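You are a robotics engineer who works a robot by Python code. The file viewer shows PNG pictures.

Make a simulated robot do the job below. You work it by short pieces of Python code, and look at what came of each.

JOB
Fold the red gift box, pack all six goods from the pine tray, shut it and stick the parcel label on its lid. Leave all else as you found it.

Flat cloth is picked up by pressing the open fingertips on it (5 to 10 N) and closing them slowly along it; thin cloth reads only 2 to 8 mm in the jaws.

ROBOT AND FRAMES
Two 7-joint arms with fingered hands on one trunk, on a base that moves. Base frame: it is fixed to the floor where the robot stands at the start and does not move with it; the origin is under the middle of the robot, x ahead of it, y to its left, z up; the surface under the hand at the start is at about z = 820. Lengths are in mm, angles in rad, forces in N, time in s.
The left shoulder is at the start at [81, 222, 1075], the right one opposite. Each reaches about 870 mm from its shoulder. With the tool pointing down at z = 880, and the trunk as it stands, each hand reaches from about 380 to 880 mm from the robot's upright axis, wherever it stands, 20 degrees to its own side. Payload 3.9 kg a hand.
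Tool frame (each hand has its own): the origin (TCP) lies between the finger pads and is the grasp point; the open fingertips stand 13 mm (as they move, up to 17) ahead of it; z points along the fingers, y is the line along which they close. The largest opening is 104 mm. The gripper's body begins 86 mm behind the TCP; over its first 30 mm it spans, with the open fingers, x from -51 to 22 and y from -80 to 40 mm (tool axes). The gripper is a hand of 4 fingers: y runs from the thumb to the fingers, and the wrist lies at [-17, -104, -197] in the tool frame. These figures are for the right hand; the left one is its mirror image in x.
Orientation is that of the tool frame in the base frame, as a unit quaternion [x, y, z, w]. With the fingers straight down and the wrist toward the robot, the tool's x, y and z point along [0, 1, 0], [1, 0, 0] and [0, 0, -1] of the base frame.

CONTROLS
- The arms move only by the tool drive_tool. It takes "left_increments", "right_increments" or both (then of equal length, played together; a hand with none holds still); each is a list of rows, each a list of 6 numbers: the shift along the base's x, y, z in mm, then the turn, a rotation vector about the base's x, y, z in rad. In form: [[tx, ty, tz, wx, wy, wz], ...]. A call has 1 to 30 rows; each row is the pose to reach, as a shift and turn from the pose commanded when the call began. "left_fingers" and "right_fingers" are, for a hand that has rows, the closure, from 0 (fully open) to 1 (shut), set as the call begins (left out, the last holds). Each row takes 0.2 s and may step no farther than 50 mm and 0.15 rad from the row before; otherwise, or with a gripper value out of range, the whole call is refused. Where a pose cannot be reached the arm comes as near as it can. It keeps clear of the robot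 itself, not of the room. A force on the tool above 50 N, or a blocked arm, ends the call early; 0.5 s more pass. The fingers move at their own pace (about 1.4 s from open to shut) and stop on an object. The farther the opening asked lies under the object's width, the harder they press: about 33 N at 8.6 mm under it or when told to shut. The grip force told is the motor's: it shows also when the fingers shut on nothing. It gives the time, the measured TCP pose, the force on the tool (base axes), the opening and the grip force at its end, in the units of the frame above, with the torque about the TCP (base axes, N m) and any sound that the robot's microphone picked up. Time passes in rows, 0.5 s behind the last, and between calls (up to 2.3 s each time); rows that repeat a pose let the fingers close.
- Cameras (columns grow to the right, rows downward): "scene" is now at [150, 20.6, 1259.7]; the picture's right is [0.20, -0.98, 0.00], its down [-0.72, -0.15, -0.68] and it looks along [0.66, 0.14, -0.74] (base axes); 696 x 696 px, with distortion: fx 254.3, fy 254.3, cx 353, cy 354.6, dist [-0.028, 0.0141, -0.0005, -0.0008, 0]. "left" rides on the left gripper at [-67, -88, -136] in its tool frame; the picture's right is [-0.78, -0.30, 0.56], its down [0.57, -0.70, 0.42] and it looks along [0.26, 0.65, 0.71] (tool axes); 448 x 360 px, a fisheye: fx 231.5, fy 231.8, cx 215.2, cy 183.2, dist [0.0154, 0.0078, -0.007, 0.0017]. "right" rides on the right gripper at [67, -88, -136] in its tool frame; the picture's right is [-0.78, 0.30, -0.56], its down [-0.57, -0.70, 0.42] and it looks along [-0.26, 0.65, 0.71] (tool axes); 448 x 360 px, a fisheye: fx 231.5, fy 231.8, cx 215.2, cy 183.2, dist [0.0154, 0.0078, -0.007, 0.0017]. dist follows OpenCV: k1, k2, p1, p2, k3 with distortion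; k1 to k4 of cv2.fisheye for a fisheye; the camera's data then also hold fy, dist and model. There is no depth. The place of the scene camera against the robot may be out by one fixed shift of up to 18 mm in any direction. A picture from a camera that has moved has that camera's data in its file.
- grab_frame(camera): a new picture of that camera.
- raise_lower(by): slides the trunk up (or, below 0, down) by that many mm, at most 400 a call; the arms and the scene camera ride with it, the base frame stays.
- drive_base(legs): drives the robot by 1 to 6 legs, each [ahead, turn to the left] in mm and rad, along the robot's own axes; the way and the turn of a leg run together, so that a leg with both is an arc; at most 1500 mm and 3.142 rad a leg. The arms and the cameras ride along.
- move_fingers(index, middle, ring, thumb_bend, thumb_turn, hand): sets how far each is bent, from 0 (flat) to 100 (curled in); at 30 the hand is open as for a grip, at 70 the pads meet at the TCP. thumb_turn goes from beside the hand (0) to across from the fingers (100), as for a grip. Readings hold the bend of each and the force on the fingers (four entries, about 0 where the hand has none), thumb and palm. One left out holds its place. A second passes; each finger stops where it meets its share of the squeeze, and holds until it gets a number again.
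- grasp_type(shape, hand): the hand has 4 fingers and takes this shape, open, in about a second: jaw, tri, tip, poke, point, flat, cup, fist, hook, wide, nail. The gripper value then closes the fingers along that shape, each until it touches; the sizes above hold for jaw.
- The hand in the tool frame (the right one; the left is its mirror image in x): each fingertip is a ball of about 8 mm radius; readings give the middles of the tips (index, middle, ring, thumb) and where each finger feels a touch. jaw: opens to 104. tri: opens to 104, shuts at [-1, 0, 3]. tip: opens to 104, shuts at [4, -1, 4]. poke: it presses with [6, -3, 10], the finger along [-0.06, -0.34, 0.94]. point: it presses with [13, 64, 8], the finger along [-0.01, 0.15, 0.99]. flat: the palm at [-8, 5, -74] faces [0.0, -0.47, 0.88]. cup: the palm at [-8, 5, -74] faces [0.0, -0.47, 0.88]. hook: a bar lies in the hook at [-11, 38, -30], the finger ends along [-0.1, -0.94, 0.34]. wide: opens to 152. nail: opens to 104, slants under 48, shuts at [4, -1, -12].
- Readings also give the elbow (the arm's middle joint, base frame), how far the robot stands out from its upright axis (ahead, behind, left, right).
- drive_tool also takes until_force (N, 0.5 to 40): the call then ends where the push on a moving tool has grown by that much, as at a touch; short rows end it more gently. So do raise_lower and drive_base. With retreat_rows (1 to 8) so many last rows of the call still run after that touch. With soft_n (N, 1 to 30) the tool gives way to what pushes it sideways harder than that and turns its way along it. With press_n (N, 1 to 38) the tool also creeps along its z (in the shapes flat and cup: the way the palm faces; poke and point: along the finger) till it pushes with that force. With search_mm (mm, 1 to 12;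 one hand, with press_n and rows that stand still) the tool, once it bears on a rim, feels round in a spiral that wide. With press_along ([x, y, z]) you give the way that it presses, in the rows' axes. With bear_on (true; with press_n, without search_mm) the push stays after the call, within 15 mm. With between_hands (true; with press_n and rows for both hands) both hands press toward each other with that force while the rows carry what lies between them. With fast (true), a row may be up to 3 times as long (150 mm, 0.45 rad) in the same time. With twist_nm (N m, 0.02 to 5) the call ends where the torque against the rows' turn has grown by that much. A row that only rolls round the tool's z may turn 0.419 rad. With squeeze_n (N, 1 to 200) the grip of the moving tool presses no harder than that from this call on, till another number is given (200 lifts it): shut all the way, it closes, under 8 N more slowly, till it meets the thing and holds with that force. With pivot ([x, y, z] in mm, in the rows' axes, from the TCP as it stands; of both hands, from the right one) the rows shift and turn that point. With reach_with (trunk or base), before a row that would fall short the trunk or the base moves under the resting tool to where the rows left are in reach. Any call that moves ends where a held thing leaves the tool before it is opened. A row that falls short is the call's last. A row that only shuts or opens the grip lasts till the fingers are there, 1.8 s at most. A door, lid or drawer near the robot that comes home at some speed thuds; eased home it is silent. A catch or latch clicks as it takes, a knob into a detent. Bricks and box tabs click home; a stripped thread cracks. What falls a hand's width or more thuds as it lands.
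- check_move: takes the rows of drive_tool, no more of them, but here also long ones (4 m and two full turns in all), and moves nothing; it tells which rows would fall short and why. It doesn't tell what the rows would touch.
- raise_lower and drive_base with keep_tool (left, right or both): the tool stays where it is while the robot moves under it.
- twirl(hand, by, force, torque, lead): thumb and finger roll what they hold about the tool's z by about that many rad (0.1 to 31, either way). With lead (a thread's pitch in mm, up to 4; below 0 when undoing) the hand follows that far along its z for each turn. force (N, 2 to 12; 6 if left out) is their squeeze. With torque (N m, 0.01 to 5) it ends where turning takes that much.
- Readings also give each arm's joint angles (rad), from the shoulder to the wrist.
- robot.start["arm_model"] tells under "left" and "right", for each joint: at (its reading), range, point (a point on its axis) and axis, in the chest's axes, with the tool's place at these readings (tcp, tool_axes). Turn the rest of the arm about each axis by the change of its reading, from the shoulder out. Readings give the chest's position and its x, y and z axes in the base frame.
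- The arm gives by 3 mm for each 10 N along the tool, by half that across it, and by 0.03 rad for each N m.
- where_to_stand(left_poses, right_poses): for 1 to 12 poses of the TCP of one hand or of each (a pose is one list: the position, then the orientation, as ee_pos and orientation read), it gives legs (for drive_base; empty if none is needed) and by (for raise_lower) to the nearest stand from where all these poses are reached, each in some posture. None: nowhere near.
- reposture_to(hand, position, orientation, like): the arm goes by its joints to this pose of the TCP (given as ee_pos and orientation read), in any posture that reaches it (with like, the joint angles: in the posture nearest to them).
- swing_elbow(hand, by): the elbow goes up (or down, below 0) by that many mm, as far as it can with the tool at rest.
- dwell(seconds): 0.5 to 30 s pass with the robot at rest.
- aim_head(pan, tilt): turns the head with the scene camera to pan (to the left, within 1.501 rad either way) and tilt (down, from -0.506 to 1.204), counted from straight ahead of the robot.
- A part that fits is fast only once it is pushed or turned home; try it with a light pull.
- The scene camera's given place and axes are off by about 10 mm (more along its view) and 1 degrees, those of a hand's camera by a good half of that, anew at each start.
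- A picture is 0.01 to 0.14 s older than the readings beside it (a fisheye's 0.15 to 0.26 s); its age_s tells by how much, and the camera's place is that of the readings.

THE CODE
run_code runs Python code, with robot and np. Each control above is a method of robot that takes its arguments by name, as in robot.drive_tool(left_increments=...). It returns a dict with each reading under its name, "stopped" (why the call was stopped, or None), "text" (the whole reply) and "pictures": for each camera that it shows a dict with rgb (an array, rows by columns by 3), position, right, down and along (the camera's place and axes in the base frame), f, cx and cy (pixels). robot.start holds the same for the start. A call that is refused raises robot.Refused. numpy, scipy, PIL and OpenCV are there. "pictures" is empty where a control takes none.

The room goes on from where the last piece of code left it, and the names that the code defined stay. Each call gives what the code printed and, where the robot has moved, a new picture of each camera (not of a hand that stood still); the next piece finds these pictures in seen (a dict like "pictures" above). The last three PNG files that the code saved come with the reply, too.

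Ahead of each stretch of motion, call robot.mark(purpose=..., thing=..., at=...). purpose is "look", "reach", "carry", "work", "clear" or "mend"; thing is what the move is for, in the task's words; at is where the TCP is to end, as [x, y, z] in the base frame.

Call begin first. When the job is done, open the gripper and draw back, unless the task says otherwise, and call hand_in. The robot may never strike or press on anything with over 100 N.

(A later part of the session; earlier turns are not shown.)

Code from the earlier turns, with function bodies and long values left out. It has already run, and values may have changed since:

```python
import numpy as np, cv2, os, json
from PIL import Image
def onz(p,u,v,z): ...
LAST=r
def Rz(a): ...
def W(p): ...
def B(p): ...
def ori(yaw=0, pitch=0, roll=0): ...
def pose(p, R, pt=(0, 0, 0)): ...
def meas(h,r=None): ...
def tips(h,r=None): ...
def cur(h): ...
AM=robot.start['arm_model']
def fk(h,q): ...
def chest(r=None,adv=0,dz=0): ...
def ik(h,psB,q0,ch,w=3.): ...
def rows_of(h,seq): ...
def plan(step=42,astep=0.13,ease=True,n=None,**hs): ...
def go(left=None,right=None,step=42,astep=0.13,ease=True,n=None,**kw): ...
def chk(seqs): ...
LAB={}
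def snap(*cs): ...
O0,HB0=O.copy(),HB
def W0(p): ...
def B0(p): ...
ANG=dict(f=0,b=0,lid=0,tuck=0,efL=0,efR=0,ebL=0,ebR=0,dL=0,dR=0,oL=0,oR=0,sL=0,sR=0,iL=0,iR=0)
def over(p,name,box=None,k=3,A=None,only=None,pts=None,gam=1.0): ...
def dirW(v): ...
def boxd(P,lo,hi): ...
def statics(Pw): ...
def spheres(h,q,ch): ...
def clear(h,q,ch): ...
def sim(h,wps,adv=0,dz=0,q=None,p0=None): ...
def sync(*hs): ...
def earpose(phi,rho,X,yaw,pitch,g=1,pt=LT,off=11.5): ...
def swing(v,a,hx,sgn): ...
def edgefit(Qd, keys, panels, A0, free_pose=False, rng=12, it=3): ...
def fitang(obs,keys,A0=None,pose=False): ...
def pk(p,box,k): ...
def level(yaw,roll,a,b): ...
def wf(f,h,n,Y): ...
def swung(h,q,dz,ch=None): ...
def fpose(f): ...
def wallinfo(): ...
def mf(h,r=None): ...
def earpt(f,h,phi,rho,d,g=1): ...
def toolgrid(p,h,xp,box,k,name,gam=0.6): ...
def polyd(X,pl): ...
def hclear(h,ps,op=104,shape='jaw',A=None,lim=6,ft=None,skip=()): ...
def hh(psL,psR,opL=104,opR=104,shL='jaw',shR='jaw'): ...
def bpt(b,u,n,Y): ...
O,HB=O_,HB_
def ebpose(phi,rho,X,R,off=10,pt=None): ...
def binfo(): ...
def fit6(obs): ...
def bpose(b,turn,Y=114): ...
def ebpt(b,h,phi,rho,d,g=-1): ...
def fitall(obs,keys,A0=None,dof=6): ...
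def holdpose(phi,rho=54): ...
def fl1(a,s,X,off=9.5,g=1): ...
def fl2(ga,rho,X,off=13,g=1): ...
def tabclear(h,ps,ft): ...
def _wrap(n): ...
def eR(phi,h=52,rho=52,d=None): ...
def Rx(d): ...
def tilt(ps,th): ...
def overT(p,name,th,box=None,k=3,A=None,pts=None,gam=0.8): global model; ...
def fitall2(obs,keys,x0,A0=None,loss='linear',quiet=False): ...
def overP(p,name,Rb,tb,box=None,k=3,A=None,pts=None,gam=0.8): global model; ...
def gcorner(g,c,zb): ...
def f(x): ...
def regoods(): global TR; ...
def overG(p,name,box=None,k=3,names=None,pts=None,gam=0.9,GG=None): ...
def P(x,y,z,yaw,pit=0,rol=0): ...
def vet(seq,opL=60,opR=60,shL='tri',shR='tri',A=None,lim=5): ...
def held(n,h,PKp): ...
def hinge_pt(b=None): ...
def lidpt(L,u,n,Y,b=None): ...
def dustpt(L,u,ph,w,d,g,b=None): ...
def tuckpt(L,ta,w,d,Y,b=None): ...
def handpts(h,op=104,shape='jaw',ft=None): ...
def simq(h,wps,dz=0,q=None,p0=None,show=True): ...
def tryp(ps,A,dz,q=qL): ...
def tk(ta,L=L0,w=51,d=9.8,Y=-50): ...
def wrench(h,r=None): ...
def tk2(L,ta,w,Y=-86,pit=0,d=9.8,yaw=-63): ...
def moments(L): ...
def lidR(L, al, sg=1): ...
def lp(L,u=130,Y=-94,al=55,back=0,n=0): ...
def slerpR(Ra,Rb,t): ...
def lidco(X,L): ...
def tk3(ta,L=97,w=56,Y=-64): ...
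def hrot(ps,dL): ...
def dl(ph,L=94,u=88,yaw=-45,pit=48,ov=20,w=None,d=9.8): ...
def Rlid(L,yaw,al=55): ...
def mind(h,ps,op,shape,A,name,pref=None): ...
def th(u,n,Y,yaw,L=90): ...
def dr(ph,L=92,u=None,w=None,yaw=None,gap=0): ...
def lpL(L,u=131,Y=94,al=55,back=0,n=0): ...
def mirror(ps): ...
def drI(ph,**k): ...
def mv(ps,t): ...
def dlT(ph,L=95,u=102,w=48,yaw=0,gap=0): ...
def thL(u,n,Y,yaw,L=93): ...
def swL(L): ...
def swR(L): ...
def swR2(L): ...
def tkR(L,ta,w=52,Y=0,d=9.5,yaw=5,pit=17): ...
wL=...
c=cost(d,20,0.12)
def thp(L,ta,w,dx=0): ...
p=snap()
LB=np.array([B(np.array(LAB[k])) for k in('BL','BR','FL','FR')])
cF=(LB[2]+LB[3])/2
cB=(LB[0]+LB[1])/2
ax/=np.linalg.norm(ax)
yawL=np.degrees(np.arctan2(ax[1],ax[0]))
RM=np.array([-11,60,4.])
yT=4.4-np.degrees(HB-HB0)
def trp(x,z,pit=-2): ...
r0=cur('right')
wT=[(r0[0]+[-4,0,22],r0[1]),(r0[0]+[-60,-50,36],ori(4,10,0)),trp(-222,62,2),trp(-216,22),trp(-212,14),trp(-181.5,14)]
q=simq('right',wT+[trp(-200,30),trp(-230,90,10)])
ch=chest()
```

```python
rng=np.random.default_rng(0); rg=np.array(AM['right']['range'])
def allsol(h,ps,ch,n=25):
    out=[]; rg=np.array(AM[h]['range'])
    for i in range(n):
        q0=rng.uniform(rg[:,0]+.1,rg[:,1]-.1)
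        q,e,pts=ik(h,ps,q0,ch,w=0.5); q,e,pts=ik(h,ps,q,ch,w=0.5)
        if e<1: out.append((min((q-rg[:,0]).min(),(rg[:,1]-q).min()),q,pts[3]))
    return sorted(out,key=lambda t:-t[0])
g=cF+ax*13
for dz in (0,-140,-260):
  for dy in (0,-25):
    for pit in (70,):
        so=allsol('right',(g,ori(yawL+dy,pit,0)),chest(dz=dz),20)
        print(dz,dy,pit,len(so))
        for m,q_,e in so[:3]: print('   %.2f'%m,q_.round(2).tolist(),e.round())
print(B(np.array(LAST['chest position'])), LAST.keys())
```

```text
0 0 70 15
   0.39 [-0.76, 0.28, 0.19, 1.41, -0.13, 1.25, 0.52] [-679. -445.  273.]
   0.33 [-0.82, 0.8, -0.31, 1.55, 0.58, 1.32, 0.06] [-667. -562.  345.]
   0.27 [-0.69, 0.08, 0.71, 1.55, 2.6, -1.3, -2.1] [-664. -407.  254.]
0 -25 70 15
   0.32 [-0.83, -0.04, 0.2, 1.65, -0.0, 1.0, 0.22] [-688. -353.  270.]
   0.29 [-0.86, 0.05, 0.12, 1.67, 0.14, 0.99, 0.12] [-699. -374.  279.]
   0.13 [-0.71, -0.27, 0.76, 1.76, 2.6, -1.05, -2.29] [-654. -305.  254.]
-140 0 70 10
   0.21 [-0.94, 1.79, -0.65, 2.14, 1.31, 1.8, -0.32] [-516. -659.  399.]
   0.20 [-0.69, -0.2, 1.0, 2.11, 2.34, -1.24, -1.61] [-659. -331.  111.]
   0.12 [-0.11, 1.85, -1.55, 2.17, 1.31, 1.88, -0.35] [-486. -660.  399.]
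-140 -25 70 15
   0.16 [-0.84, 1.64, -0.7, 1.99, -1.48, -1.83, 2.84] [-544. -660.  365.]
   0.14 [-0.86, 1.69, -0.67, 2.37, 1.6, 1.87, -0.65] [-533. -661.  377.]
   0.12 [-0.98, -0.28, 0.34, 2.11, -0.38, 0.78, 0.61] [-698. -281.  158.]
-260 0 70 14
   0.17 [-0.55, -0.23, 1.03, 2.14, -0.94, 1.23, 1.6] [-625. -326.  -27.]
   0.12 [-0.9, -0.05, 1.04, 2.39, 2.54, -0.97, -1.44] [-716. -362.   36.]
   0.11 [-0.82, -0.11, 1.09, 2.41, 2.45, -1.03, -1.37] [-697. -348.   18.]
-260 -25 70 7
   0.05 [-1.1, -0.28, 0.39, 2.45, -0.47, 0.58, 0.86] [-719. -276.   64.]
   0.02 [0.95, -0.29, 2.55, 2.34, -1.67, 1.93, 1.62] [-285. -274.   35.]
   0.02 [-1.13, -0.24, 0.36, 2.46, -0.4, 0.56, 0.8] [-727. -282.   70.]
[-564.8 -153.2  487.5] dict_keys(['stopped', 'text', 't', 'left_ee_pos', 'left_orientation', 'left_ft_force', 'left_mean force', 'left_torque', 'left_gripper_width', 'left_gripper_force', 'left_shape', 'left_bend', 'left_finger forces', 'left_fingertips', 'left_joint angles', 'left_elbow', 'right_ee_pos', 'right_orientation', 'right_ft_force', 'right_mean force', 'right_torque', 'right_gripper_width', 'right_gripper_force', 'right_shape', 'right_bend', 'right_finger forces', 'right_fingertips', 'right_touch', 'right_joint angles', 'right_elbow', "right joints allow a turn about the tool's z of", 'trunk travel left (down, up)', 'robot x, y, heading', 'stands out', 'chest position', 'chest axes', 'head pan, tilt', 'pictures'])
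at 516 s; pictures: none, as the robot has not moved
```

```python
def lbl(back,pit=70,dz=0,dy=0): 
    R=ori(yawL,pit,0); return (cF+ax*(13-back)+[0,0,dz]+np.array([-ax[1],ax[0],0])*dy,R)
wA=[trp(-196,34),(np.array([-195,-150,125.]),ori(8,28,0)),(np.array([-215,-270,165.]),ori(14,62,0)),lbl(30,72,70,120),lbl(48,70,22,20),lbl(46)]
q=simq('right',wT,show=False); q2=simq('right',wA+[lbl(0)],q=q,p0=wT[-1])
s=plan(right=wT+wA+[lbl(0)],step=45); print(len(s['right'])); chk(s)
```

```text
right [-186. -108.   40.] err 0.0/0.0 q [0.36, 0.46, -1.36, 1.95, -0.17, -1.48, 1.47] elb [-370. -466.  236.] {'goods': (59, 'palm')}
right [-195. -150.  125.] err 0.0/0.0 q [0.32, 0.72, -1.54, 2.16, -0.82, -1.45, 1.66] elb [-389. -535.  266.] {}
right [-215. -270.  165.] err 0.0/0.0 q [0.32, 1.17, -1.7, 2.07, -1.59, -1.5, 2.28] elb [-412. -623.  357.] {}
right [-330. -475.  148.] err 0.0/0.0 q [0.04, 1.43, -1.75, 1.76, -1.81, -1.99, 2.77] elb [-479. -656.  418.] {}
right [-334. -576.  100.] err 21.7/21.7 q [-0.05, 1.41, -1.67, 1.46, -1.69, -1.99, 2.98] elb [-492. -655.  412.] {}
right [-329. -596.   78.] err 33.8/33.8 q [-0.02, 1.36, -1.71, 1.37, -1.64, -1.99, 2.98] elb [-489. -651.  398.] {}
right [-284. -589.   78.] err 32.0/32.0 q [0.13, 1.35, -1.8, 1.39, -1.58, -1.95, 2.98] elb [-463. -649.  397.] {'printer': (48, 'palm')}
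26
right hand would fall short: row 23, 24, 25, 26 (row 23: joint 6, 7 at its end (1 is at the shoulder); short by 7.0 mm and 0.0 rad; another posture of the arm reaches the last pose; with reach_with the robot looks for a place from which the rows are in reach)
right fingertips at the last pose, as now bent (base frame): [[448.0, 2.0, 954.0], [445.0, -21.0, 955.0], [437.0, -43.0, 956.0], [404.0, -2.0, 843.0]]
at 518 s; pictures: scene
```

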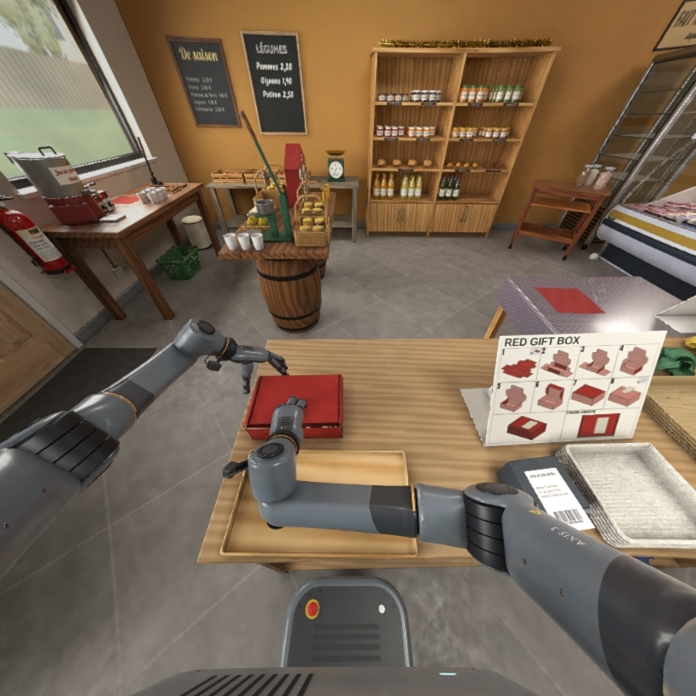

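```python
ch=chest()
def fkB(h,q,ch=ch):
    a,b,pts=fk(h,q); Pw=ch[1]@a+ch[0]; return (B(Pw),Rz(-HB)@ch[1]@b)
def ypr(R):
    z=R[:,2]; y=R[:,1]; return np.degrees([np.arctan2(z[1],z[0]),np.arccos(-z[2]),np.arcsin(R[2,0])]).round()
ex=(np.array([-200,-130,105.]),ori(16,14,0))
qa=simq('right',wT+[trp(-196,34),ex],show=False)
tgt=lbl(44,72,40,30)
so=allsol('right',tgt,ch,14)
for m,q_,e in so[:6]: print('   %.2f'%m,q_.round(2).tolist(),e.round())
qb=[s_[1] for s_ in so if s_[1][5]>0 and abs(s_[1][4])<1][0]; print(qa.round(2),qb.round(2))
JP=[fkB('right',qa+(qb-qa)*t) for t in np.linspace(0,1,7)]
for t,ps in zip(np.linspace(0,1,7),JP): print(ps[0].round(),ypr(ps[1]),clear('right',qa+(qb-qa)*t,ch))
```

```text
0.19 [-0.64, -0.21, 0.77, 1.5, -0.75, 1.51, 0.93] [-641. -325.  241.]
   0.11 [2.67, 2.45, 1.94, 1.63, 1.11, 1.87, -0.32] [-545. -630.  431.]
   0.07 [-0.94, 1.02, -0.22, 1.49, -2.4, -1.5, -2.93] [-662. -599.  403.]
   0.03 [-0.07, -0.37, 1.6, 1.46, -1.27, 1.89, 1.17] [-511. -298.  208.]
   0.02 [-1.02, 0.65, 0.16, 1.56, -2.84, -1.33, -2.66] [-716. -525.  368.]
   0.02 [-1.02, 0.64, 0.17, 1.56, -2.84, -1.33, -2.65] [-717. -525.  367.]
[ 0.3  0.7 -1.5  2.2 -0.5 -1.4  1.4] [-0.6 -0.2  0.8  1.5 -0.8  1.5  0.9]
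[-200. -130.  105.] [16. 14. -0.] {}
[-111.  -76.  173.] [49. 32. 16.] {}
[ -26. -116.  231.] [48. 50. 23.] {}
[  17. -233.  244.] [40. 63. 22.] {}
[ -16. -379.  209.] [29. 70. 17.] {'printer': (55, 'wrist')}
[-139. -505.  153.] [18. 73.  9.] {'printer': (-1, 'wrist'), 'baskets': (44, 'wrist'), 'table': (23, 'wrist')}
[-331. -566.  118.] [ 8. 72. -0.] {}
at 518 s; pictures: none, as the robot has not moved
```

```python
def tryA(wA):
    q=simq('right',wT,show=False); q2=simq('right',wA+[lbl(0)],q=q,p0=wT[-1])
    s=plan(right=wT+wA+[lbl(0)],step=48,astep=0.14); print(len(s['right']))
    N=len(s['right']); idx=np.unique(np.linspace(0,N-1,min(N,30)).round().astype(int))
    r=robot.check_move(right_increments=rows_of('right',[s['right'][i] for i in idx])); print(r['text'].split('\n')[0])
tryA([trp(-196,34),P(-180,-125,95,28,14),P(-150,-160,130,52,42),P(-190,-320,145,42,68),P(-300,-490,130,20,72),lbl(48,70,14,16),lbl(44)])
tryA([trp(-196,34),P(-170,-135,90,30,18),P(-120,-190,120,45,50),P(-160,-340,140,32,70),P(-290,-490,130,15,72),lbl(48,70,14,16),lbl(44)])
```

```text
right [-186. -108.   40.] err 0.0/0.0 q [0.36, 0.46, -1.36, 1.95, -0.17, -1.48, 1.47] elb [-370. -466.  236.] {'goods': (59, 'palm')}
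right [-180. -125.   95.] err 0.0/0.0 q [0.4, 0.79, -1.43, 2.18, -0.38, -1.09, 1.34] elb [-366. -548.  287.] {}
right [-150. -160.  130.] err 0.2/0.2 q [-0.25, 0.68, -0.65, 1.96, -1.0, 0.19, 1.32] elb [-535. -542.  254.] {}
right [-190. -320.  145.] err 0.0/0.1 q [-0.68, 0.33, -0.17, 1.82, -0.56, 0.97, 0.73] elb [-658. -453.  260.] {'printer': (20, 'wrist'), 'table': (48, 'wrist')}
right [-300. -490.  130.] err 0.0/0.0 q [-0.94, 0.22, 0.12, 1.69, -0.31, 1.28, 0.59] elb [-719. -416.  303.] {'printer': (34, 'hand')}
right [-333. -580.   92.] err 0.0/0.0 q [-0.88, 0.22, 0.23, 1.47, -0.18, 1.33, 0.55] elb [-707. -423.  292.] {}
right [-327. -596.   78.] err 0.0/0.0 q [-0.82, 0.25, 0.24, 1.37, -0.16, 1.35, 0.55] elb [-692. -436.  282.] {}
right [-284. -589.   78.] err 0.0/0.0 q [-0.75, 0.25, 0.22, 1.4, -0.18, 1.26, 0.55] elb [-677. -438.  269.] {'printer': (41, 'palm'), 'baskets': (39, 'palm')}
27
every row is in reach
right [-186. -108.   40.] err 0.0/0.0 q [0.36, 0.46, -1.36, 1.95, -0.17, -1.48, 1.47] elb [-370. -466.  236.] {'goods': (59, 'palm')}
right [-170. -135.   90.] err 0.0/0.0 q [0.38, 0.85, -1.42, 2.15, -0.49, -0.96, 1.41] elb [-374. -563.  296.] {}
right [-120. -190.  120.] err 0.1/0.1 q [0.49, 1.14, -1.39, 1.84, -1.83, -0.66, 2.77] elb [-366. -612.  368.] {}
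right [-160. -340.  140.] err 0.0/0.0 q [0.25, 1.31, -1.39, 1.74, -1.98, -1.31, 2.94] elb [-426. -642.  393.] {'printer': (-20, 'wrist'), 'table': (59, 'wrist')}
right [-290. -490.  130.] err 0.0/0.0 q [-0.08, 1.44, -1.46, 1.64, -1.89, -1.81, 2.96] elb [-490. -657.  421.] {'printer': (3, 'wrist'), 'table': (55, 'wrist')}
right [-333. -580.   92.] err 24.6/24.6 q [-0.05, 1.39, -1.68, 1.43, -1.68, -1.99, 2.98] elb [-492. -653.  406.] {}
right [-327. -596.   78.] err 33.7/33.7 q [-0.01, 1.36, -1.72, 1.37, -1.64, -1.99, 2.98] elb [-487. -651.  398.] {}
right [-284. -589.   78.] err 32.0/32.0 q [0.13, 1.35, -1.8, 1.39, -1.58, -1.95, 2.98] elb [-463. -649.  397.] {'printer': (48, 'palm')}
27
every row is in reach
at 522 s; pictures: scene
```

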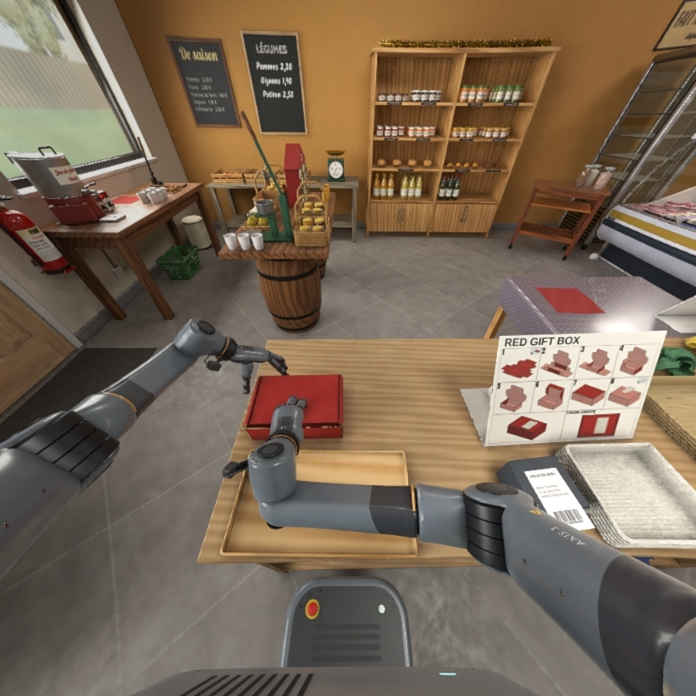

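```python
robot.mark(purpose='mend',thing='pine tray',at=[float(v) for v in W(wT[-1][0])])
r=go(right=wT[:-1],step=34); print(tips('right'),B0(W(tips('right'))))
p=snap()
over(p['scene'],'s.png',(200,290,400,460),5,only=['lid','f','sL','sR'],gam=0.7)
over(p['right'],'r.png',None,3,only=[],gam=0.7)
over(p['left'],'l.png',None,3,only=[],gam=0.7)
```

```text
right joints allow a turn about the tool's z of [1.047, -1.745]
t=525.0 right: tcp [-203.8 -107.2   21.5] dev [-2.1  0.6  1.4] F [ 0.2 -1.  -0.3] w 101.3 ff [0.0, 0.0, 0.0, 0.0, 0.0, 0.1] elb [-379.  -466.   232.6]
[[-145.1  -91.5   16.7]
 [-145.4 -115.    14.4]
 [-141.6 -138.7   19.1]
 [-264.4 -110.2   23. ]] [[-216.2   75.7   16.7]
 [-216.    52.1   14.4]
 [-211.9   28.6   19.1]
 [-335.1   55.    23. ]]
at 526 s; pictures: scene, right, s.png, r.png, l.png
```

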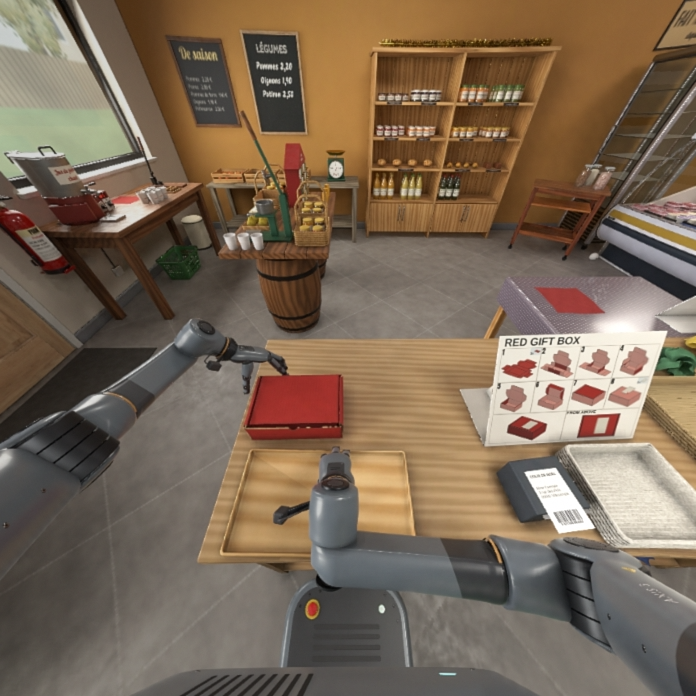

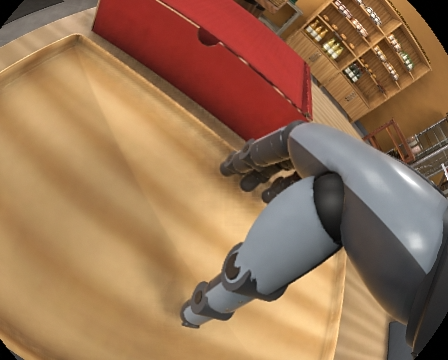

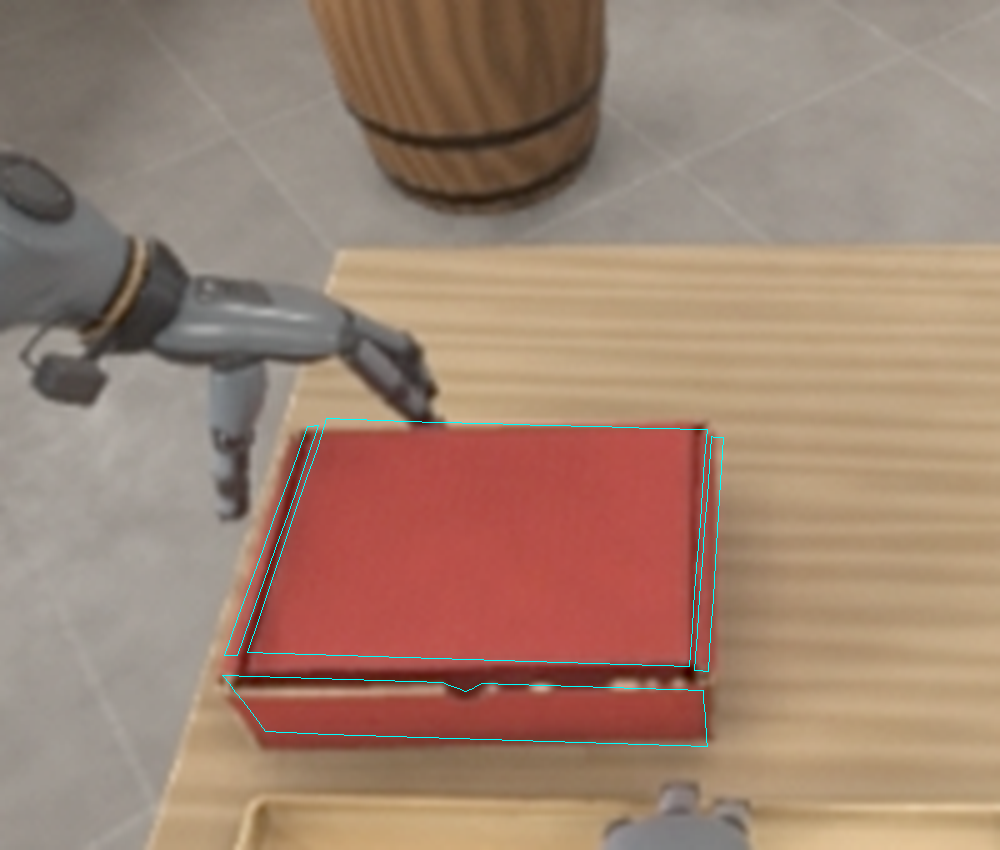

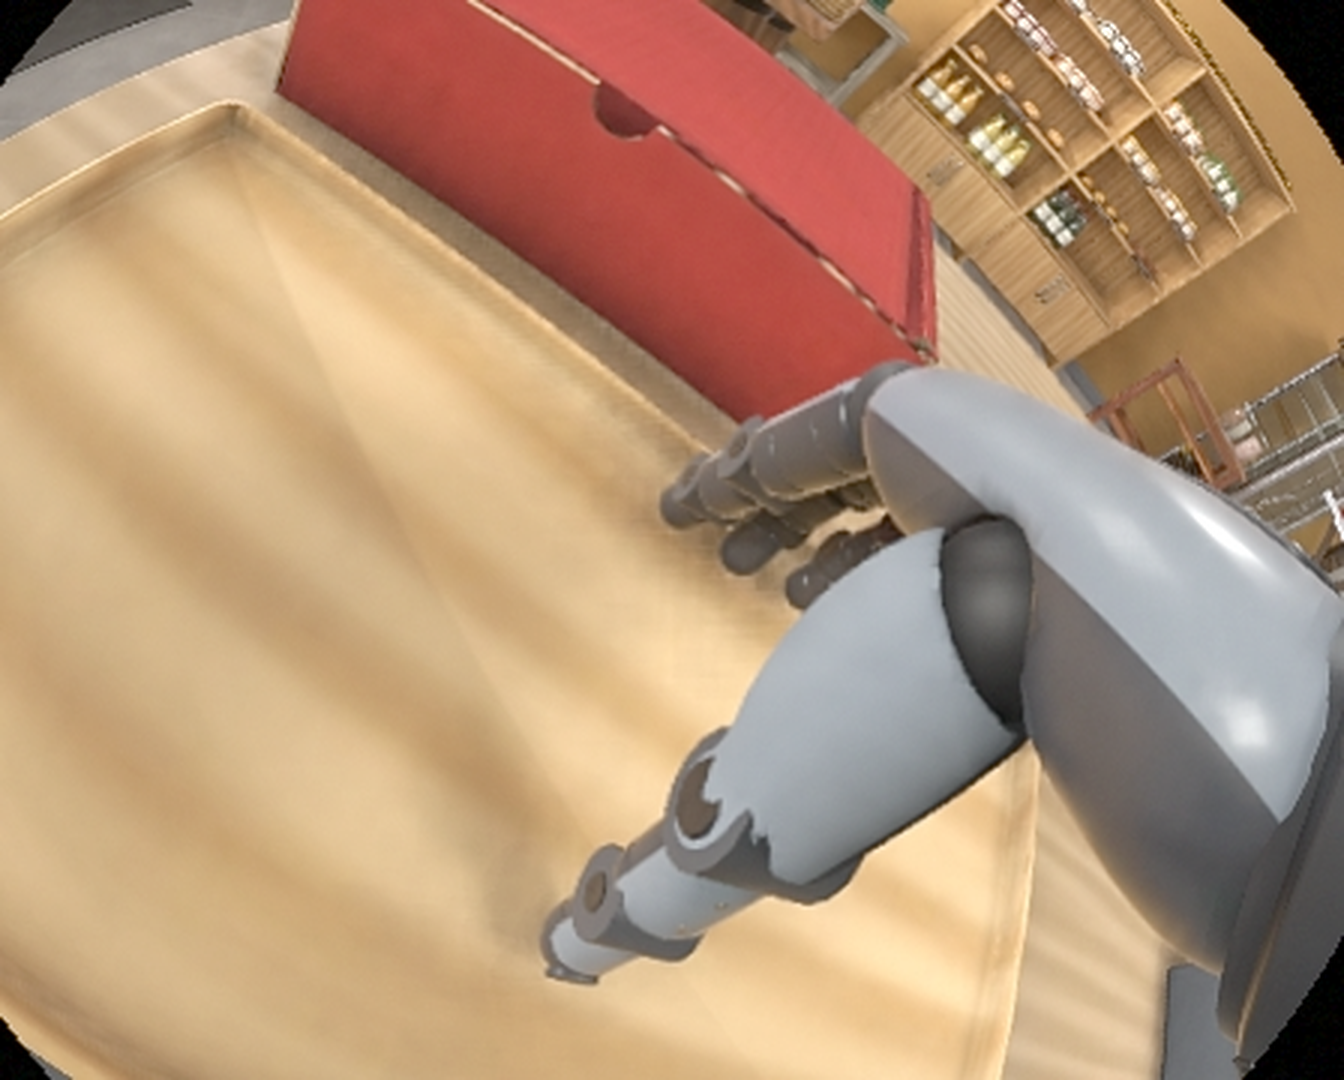

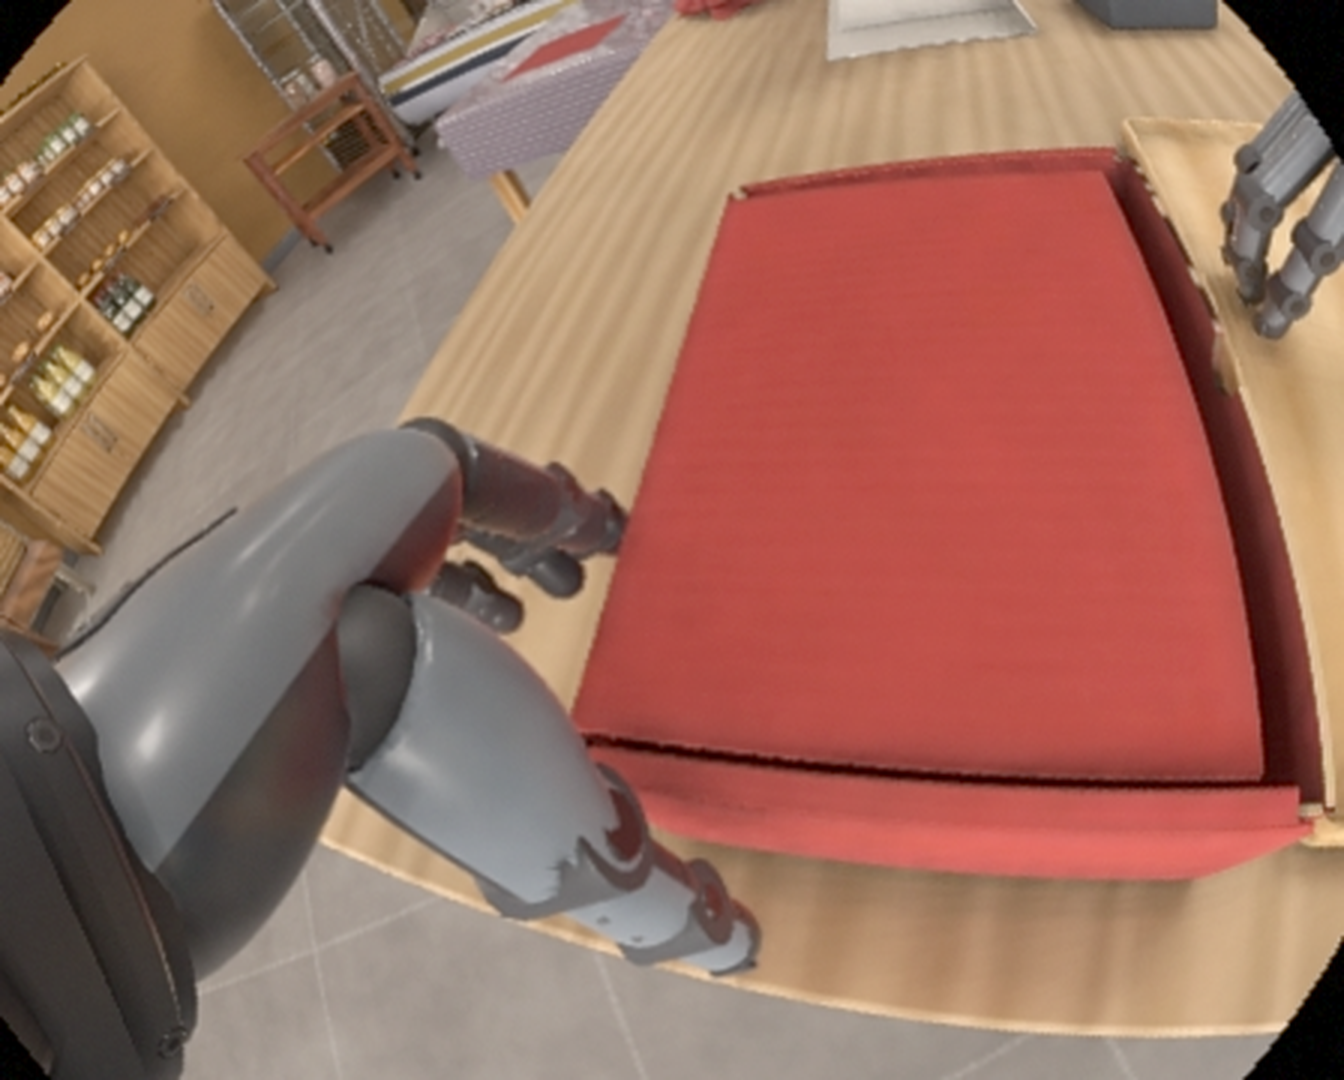

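```python
import inspect
S=snap()
Image.fromarray(S['scene']['rgb']).resize((1392,1392),Image.LANCZOS).save('s.png')
Image.fromarray(S['right']['rgb']).resize((896,720),Image.LANCZOS).save('r.png')
Image.fromarray(S['left']['rgb']).resize((896,720),Image.LANCZOS).save('l.png')
print(meas('right'),tips('right'),cur('right')[0]); print([B0(W(t)) for t in tips('right')])
```

```text
(array([-203.8, -107.2,   21.5]), array([[-0.1,  1. , -0. ],
       [ 1. ,  0.1, -0. ],
       [-0. , -0. , -1. ]])) [[-145.1  -91.5   16.7]
 [-145.4 -115.    14.4]
 [-141.6 -138.7   19.1]
 [-264.4 -110.2   23. ]] [-201.7 -107.9   20.1]
[array([-216.2,   75.7,   16.7]), array([-216. ,   52.1,   14.4]), array([-211.9,   28.6,   19.1]), array([-335.1,   55. ,   23. ])]
at 528 s; pictures: s.png, r.png, l.png
```

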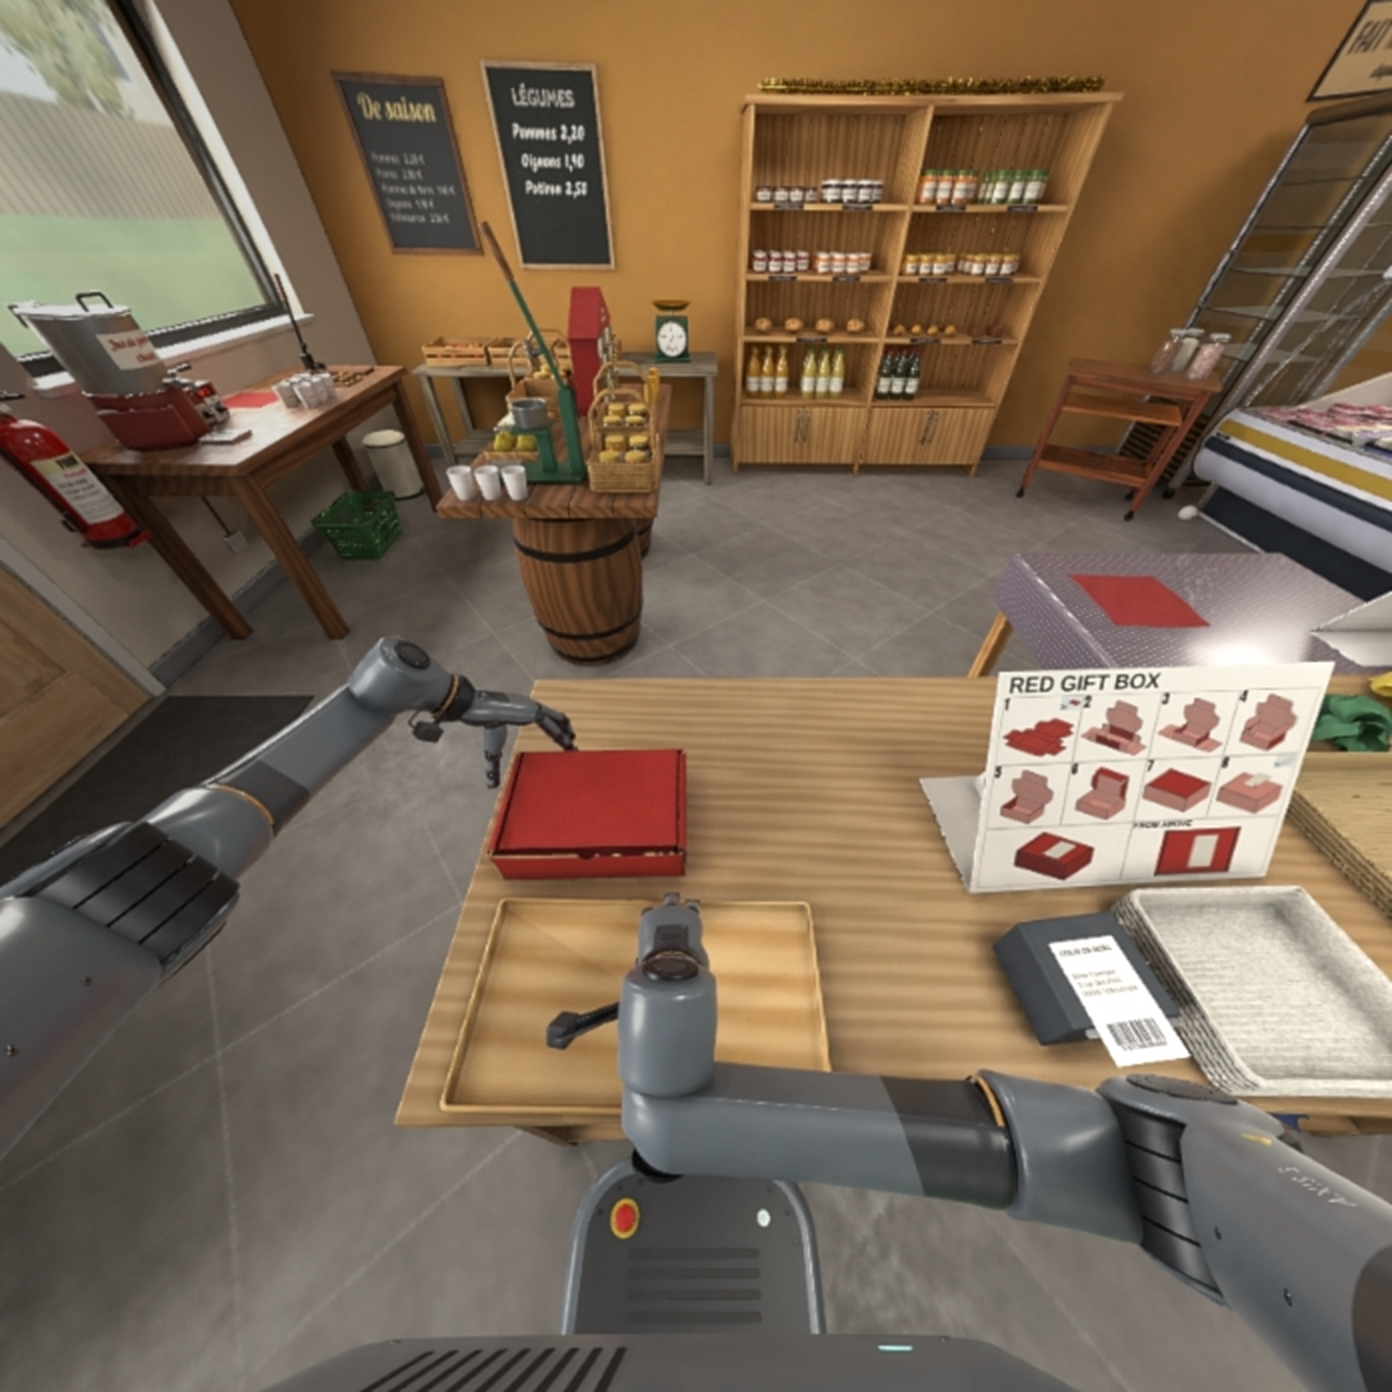

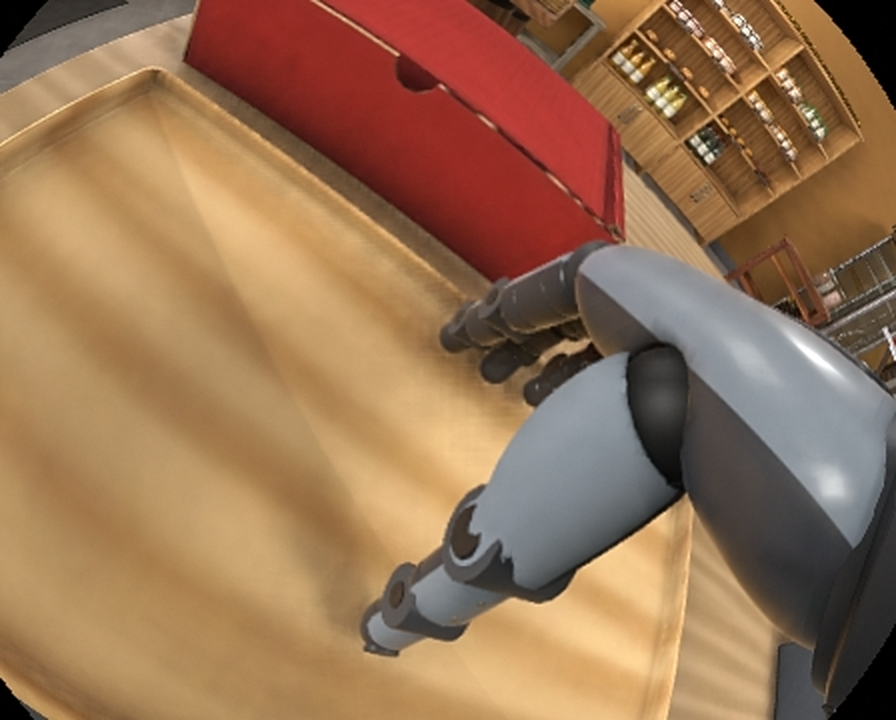

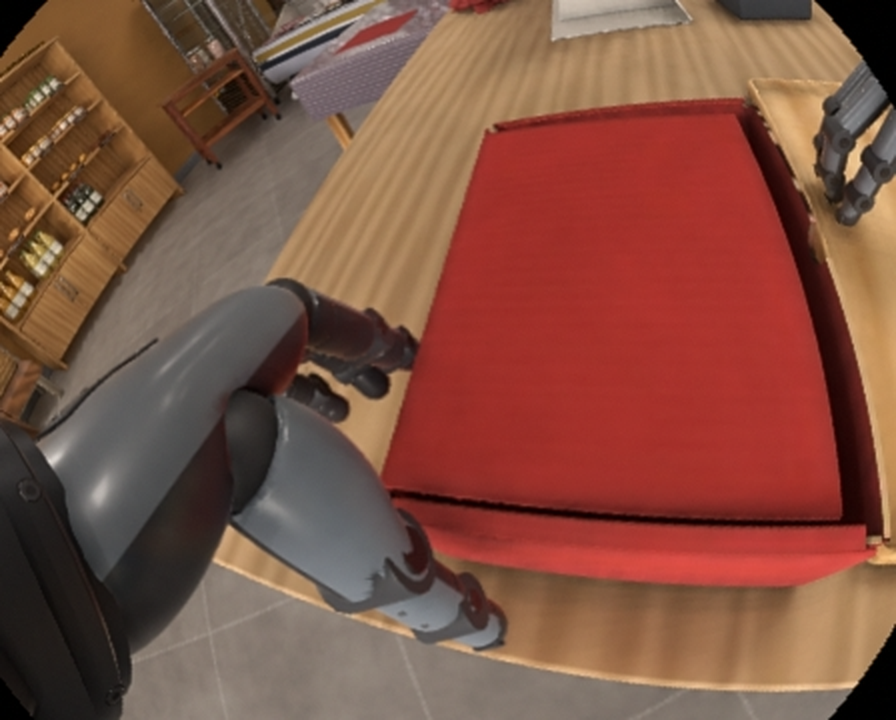

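```python
tg=trp(-180,14)
robot.mark(purpose='mend',thing='pine tray',at=W(tg[0]).tolist())
r=go(right=[tg],n=5)
print([B0(W(t)) for t in tips('right')])
S=snap('scene','right')
Image.fromarray(S['scene']['rgb'][330:600,170:470]).resize((1200,1080),Image.LANCZOS).save('s.png')
```

```text
right_touch [None, [-10.9, 68.3, 2.1], None, None]
   right joints allow a turn about the tool's z of [1.047, -1.571]
t=529.9 right: tcp [-169.6 -107.5   21.4] dev [0.2 0.9 1.3] F [-0.6 -0.3  0. ] w 101.8 ff [0.1, 1.5, 0.1, 0.0, 0.1, 0.0] elb [-364.1 -463.   236.5]
[array([-181.9,   76. ,   16.8]), array([-181.8,   52.4,   14.5]), array([-177.6,   28.9,   19.2]), array([-300.8,   55.3,   22.7])]
at 531 s; pictures: scene, right, s.png
```

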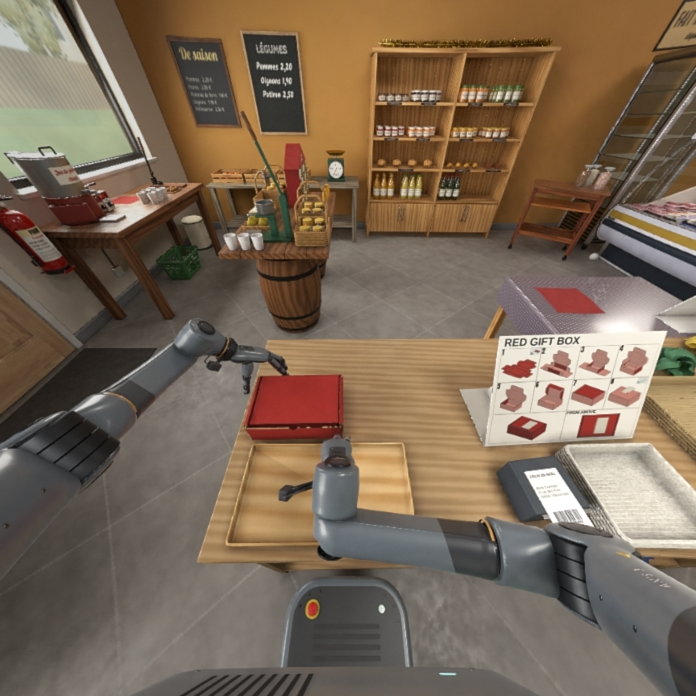

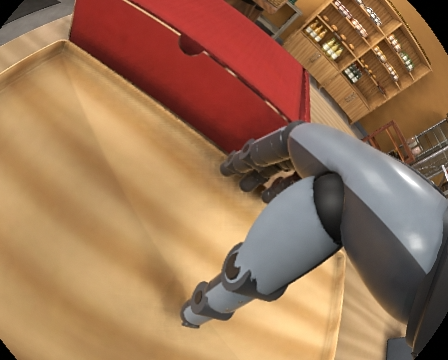

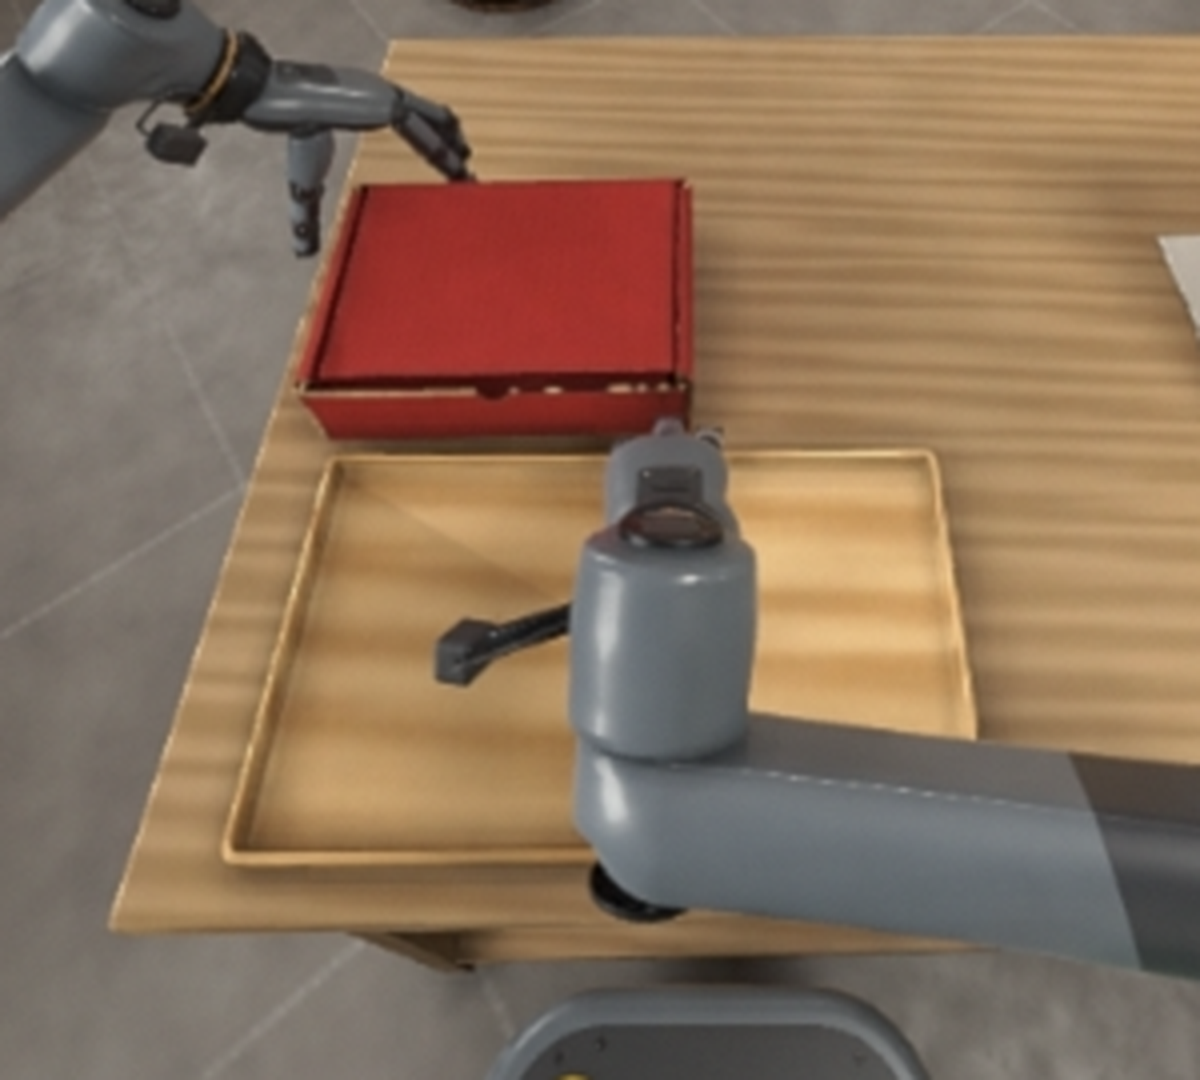

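```python
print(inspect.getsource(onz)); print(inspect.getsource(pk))
p=S['scene']
C=[B0(onz(p,*pk(q,(170,330),4),820+22)) if True else 0 for q in [(328,457),(936,451),(225,861)]]
print(np.round(C,1)); 
c=(np.array(C[1])+C[2])/2; print(c, np.degrees(np.arctan2(-(C[0]-C[1])[0],(C[0]-C[1])[1])))
wL=[trp(-196,34),P(-180,-125,95,28,14),P(-150,-160,130,52,42),P(-225,-320,170,42,68),P(-320,-480,140,20,72),lbl(48,70,14,16),lbl(44)]
simq('right',wL)
```

```text
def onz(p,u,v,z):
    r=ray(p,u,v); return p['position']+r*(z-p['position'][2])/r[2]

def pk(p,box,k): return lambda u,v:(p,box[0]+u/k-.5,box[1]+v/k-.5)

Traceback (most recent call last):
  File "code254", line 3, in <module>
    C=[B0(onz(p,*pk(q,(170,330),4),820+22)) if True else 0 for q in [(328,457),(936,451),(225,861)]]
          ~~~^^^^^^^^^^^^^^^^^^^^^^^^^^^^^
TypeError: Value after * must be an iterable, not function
at 531 s; pictures: none, as the robot has not moved
```

```python
g=pk(p,(170,330),4)
for zz in (18,22,26):
    C=[B0(onz(*g(*q),820+zz)) for q in [(328,457),(936,451),(225,861)]]
    c=(np.array(C[1])+C[2])/2; print(zz,np.round(C,1).tolist(),c, np.degrees(np.arctan2(-(C[0]-C[1])[0],(C[0]-C[1])[1])))
wL=[trp(-196,34),P(-180,-125,95,28,14),P(-150,-160,130,52,42),P(-225,-320,170,42,68),P(-320,-480,140,20,72),lbl(48,70,14,16),lbl(44)]
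simq('right',wL)
```

```text
18 [[-184.2, 278.8, 18.0], [-160.3, -119.1, 18.0], [-398.7, 262.5, 18.0]] [-279.5   71.7   18. ] 3.4337372635647423
22 [[-186.0, 277.1, 22.0], [-162.2, -118.3, 22.0], [-399.1, 260.9, 22.0]] [-280.7   71.3   22. ] 3.433737263564738
26 [[-187.7, 275.4, 26.0], [-164.2, -117.5, 26.0], [-399.6, 259.3, 26.0]] [-281.9   70.9   26. ] 3.433737263564742
right [-186. -108.   40.] err 0.0/0.0 q [0.37, 0.47, -1.37, 1.96, -0.17, -1.48, 1.48] elb [-367. -467.  239.] {'goods': (59, 'palm')}
right [-180. -125.   95.] err 0.0/0.0 q [0.41, 0.8, -1.44, 2.19, -0.38, -1.09, 1.36] elb [-363. -549.  290.] {}
right [-150. -160.  130.] err 0.3/0.3 q [0.47, 1.16, -1.32, 1.97, -1.77, -0.4, 2.68] elb [-369. -615.  374.] {}
right [-225. -320.  170.] err 0.0/0.0 q [0.23, 1.48, -1.42, 1.93, -2.13, -1.28, 2.98] elb [-439. -655.  436.] {'printer': (24, 'wrist')}
right [-320. -480.  140.] err 0.0/0.0 q [-0.1, 1.48, -1.49, 1.66, -1.98, -1.85, 2.96] elb [-492. -658.  432.] {'printer': (42, 'wrist')}
right [-333. -580.   92.] err 25.2/25.2 q [-0.05, 1.39, -1.68, 1.43, -1.68, -1.99, 2.98] elb [-492. -652.  406.] {}
right [-327. -596.   78.] err 34.4/34.4 q [-0.01, 1.36, -1.72, 1.37, -1.64, -1.99, 2.98] elb [-487. -649.  398.] {}
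at 531 s; pictures: none, as the robot has not moved
```

```python
print(LAST['right_joint angles'], [j['range'] for j in robot.start['arm_model']['right']['joints']] if 'joints' in robot.start['arm_model']['right'] else robot.start['arm_model']['right'])
sq=plan(right=wL); print(len(sq['right'])); chk(sq)
```

```text
[0.387, 0.454, -1.36, 1.878, -0.147, -1.419, 1.484] {'at': [1.27688, 1.19363, -0.58695, 1.75283, -1.87989, 1.66417, -2.40943], 'range': [[-1.15192, 2.96706], [-0.40143, 2.56563], [-2.56563, 2.56563], [0.03491, 2.51327], [-2.86234, 2.86234], [-2.00713, 2.00713], [-3.00197, 3.00197]], 'point': [[69.8, -153.6, 0.1], [89.5, -218.8, 14.0], [141.5, -288.0, 19.0], [282.4, -433.8, 46.6], [361.8, -381.7, 107.9], [452.9, -181.7, 203.7], [486.0, -181.7, 159.8]], 'axis': [[-0.0001, -0.9554, 0.2955], [-0.2895, -0.2828, -0.9144], [0.5996, -0.7982, 0.057], [-0.4609, -0.2862, 0.8401], [0.5349, 0.6657, 0.5203], [-0.5344, 0.7436, -0.402], [0.6017, 0.0006, -0.7987]], 'slides': [False, False, False, False, False, False, False], 'tcp': [557.3, -164.8, 7.2], 'tool_axes': [[-0.0006, 1.0, 0.0004], [1.0, 0.0006, -0.0001], [-0.0001, 0.0004, -1.0]]}
23
every row is in reach
right fingertips at the last pose, as now bent (base frame): [[405.0, 11.0, 954.0], [402.0, -12.0, 955.0], [394.0, -35.0, 956.0], [361.0, 7.0, 843.0]]
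at 533 s; pictures: scene
```

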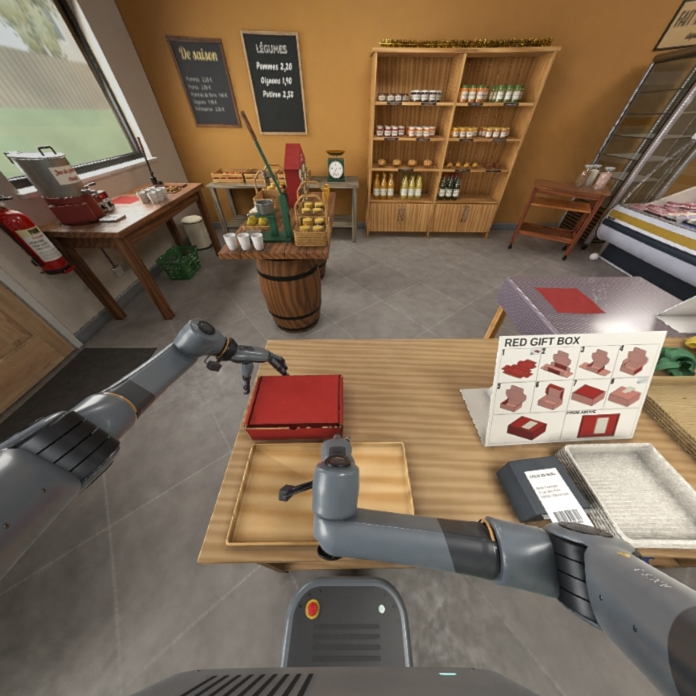

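```python
for w in wL:
    p_,R_=w; print(p_.round(), 'wrist',(p_+R_@[-17,-104,-197]).round(),'cam',(p_+R_@[67,-88,-136]).round(),'thumb',(p_+R_@[0,-60,1]).round())
print(B(LAST['chest_position']) if 'chest_position' in LAST else [k for k in LAST])
```

```text
[-186. -108.   40.] wrist [-282. -131.  241.] cam [-273.  -46.  179.] thumb [-246. -112.   41.]
[-180. -125.   95.] wrist [-303. -210.  261.] cam [-316. -121.  206.] thumb [-231. -152.   80.]
[-150. -160.  130.] wrist [-265. -335.  207.] cam [-299. -242.  172.] thumb [-177. -195.   89.]
[-225. -320.  170.] wrist [-378. -481.  147.] cam [-388. -377.  139.] thumb [-241. -334.  114.]
[-320. -480.  140.] wrist [-520. -571.  102.] cam [-490. -471.   98.] thumb [-337. -486.   83.]
[-333. -580.   92.] wrist [-549. -628.   62.] cam [-499. -536.   56.] thumb [-353. -583.   35.]
[-327. -596.   78.] wrist [-543. -643.   48.] cam [-493. -551.   42.] thumb [-347. -598.   21.]
['stopped', 'text', 't', 'left_ee_pos', 'left_orientation', 'left_ft_force', 'left_torque', 'left_gripper_width', 'left_gripper_force', 'left_shape', 'left_bend', 'left_finger forces', 'left_fingertips', 'left_joint angles', 'left_elbow', 'right_ee_pos', 'right_orientation', 'right_ft_force', 'right_torque', 'right_gripper_width', 'right_gripper_force', 'right_shape', 'right_bend', 'right_finger forces', 'right_fingertips', 'right_touch', 'right_joint angles', 'right_elbow', "right joints allow a turn about the tool's z of", 'trunk travel left (down, up)', 'robot x, y, heading', 'stands out', 'chest position', 'chest axes', 'head pan, tilt', 'pictures']
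at 533 s; pictures: none, as the robot has not moved
```

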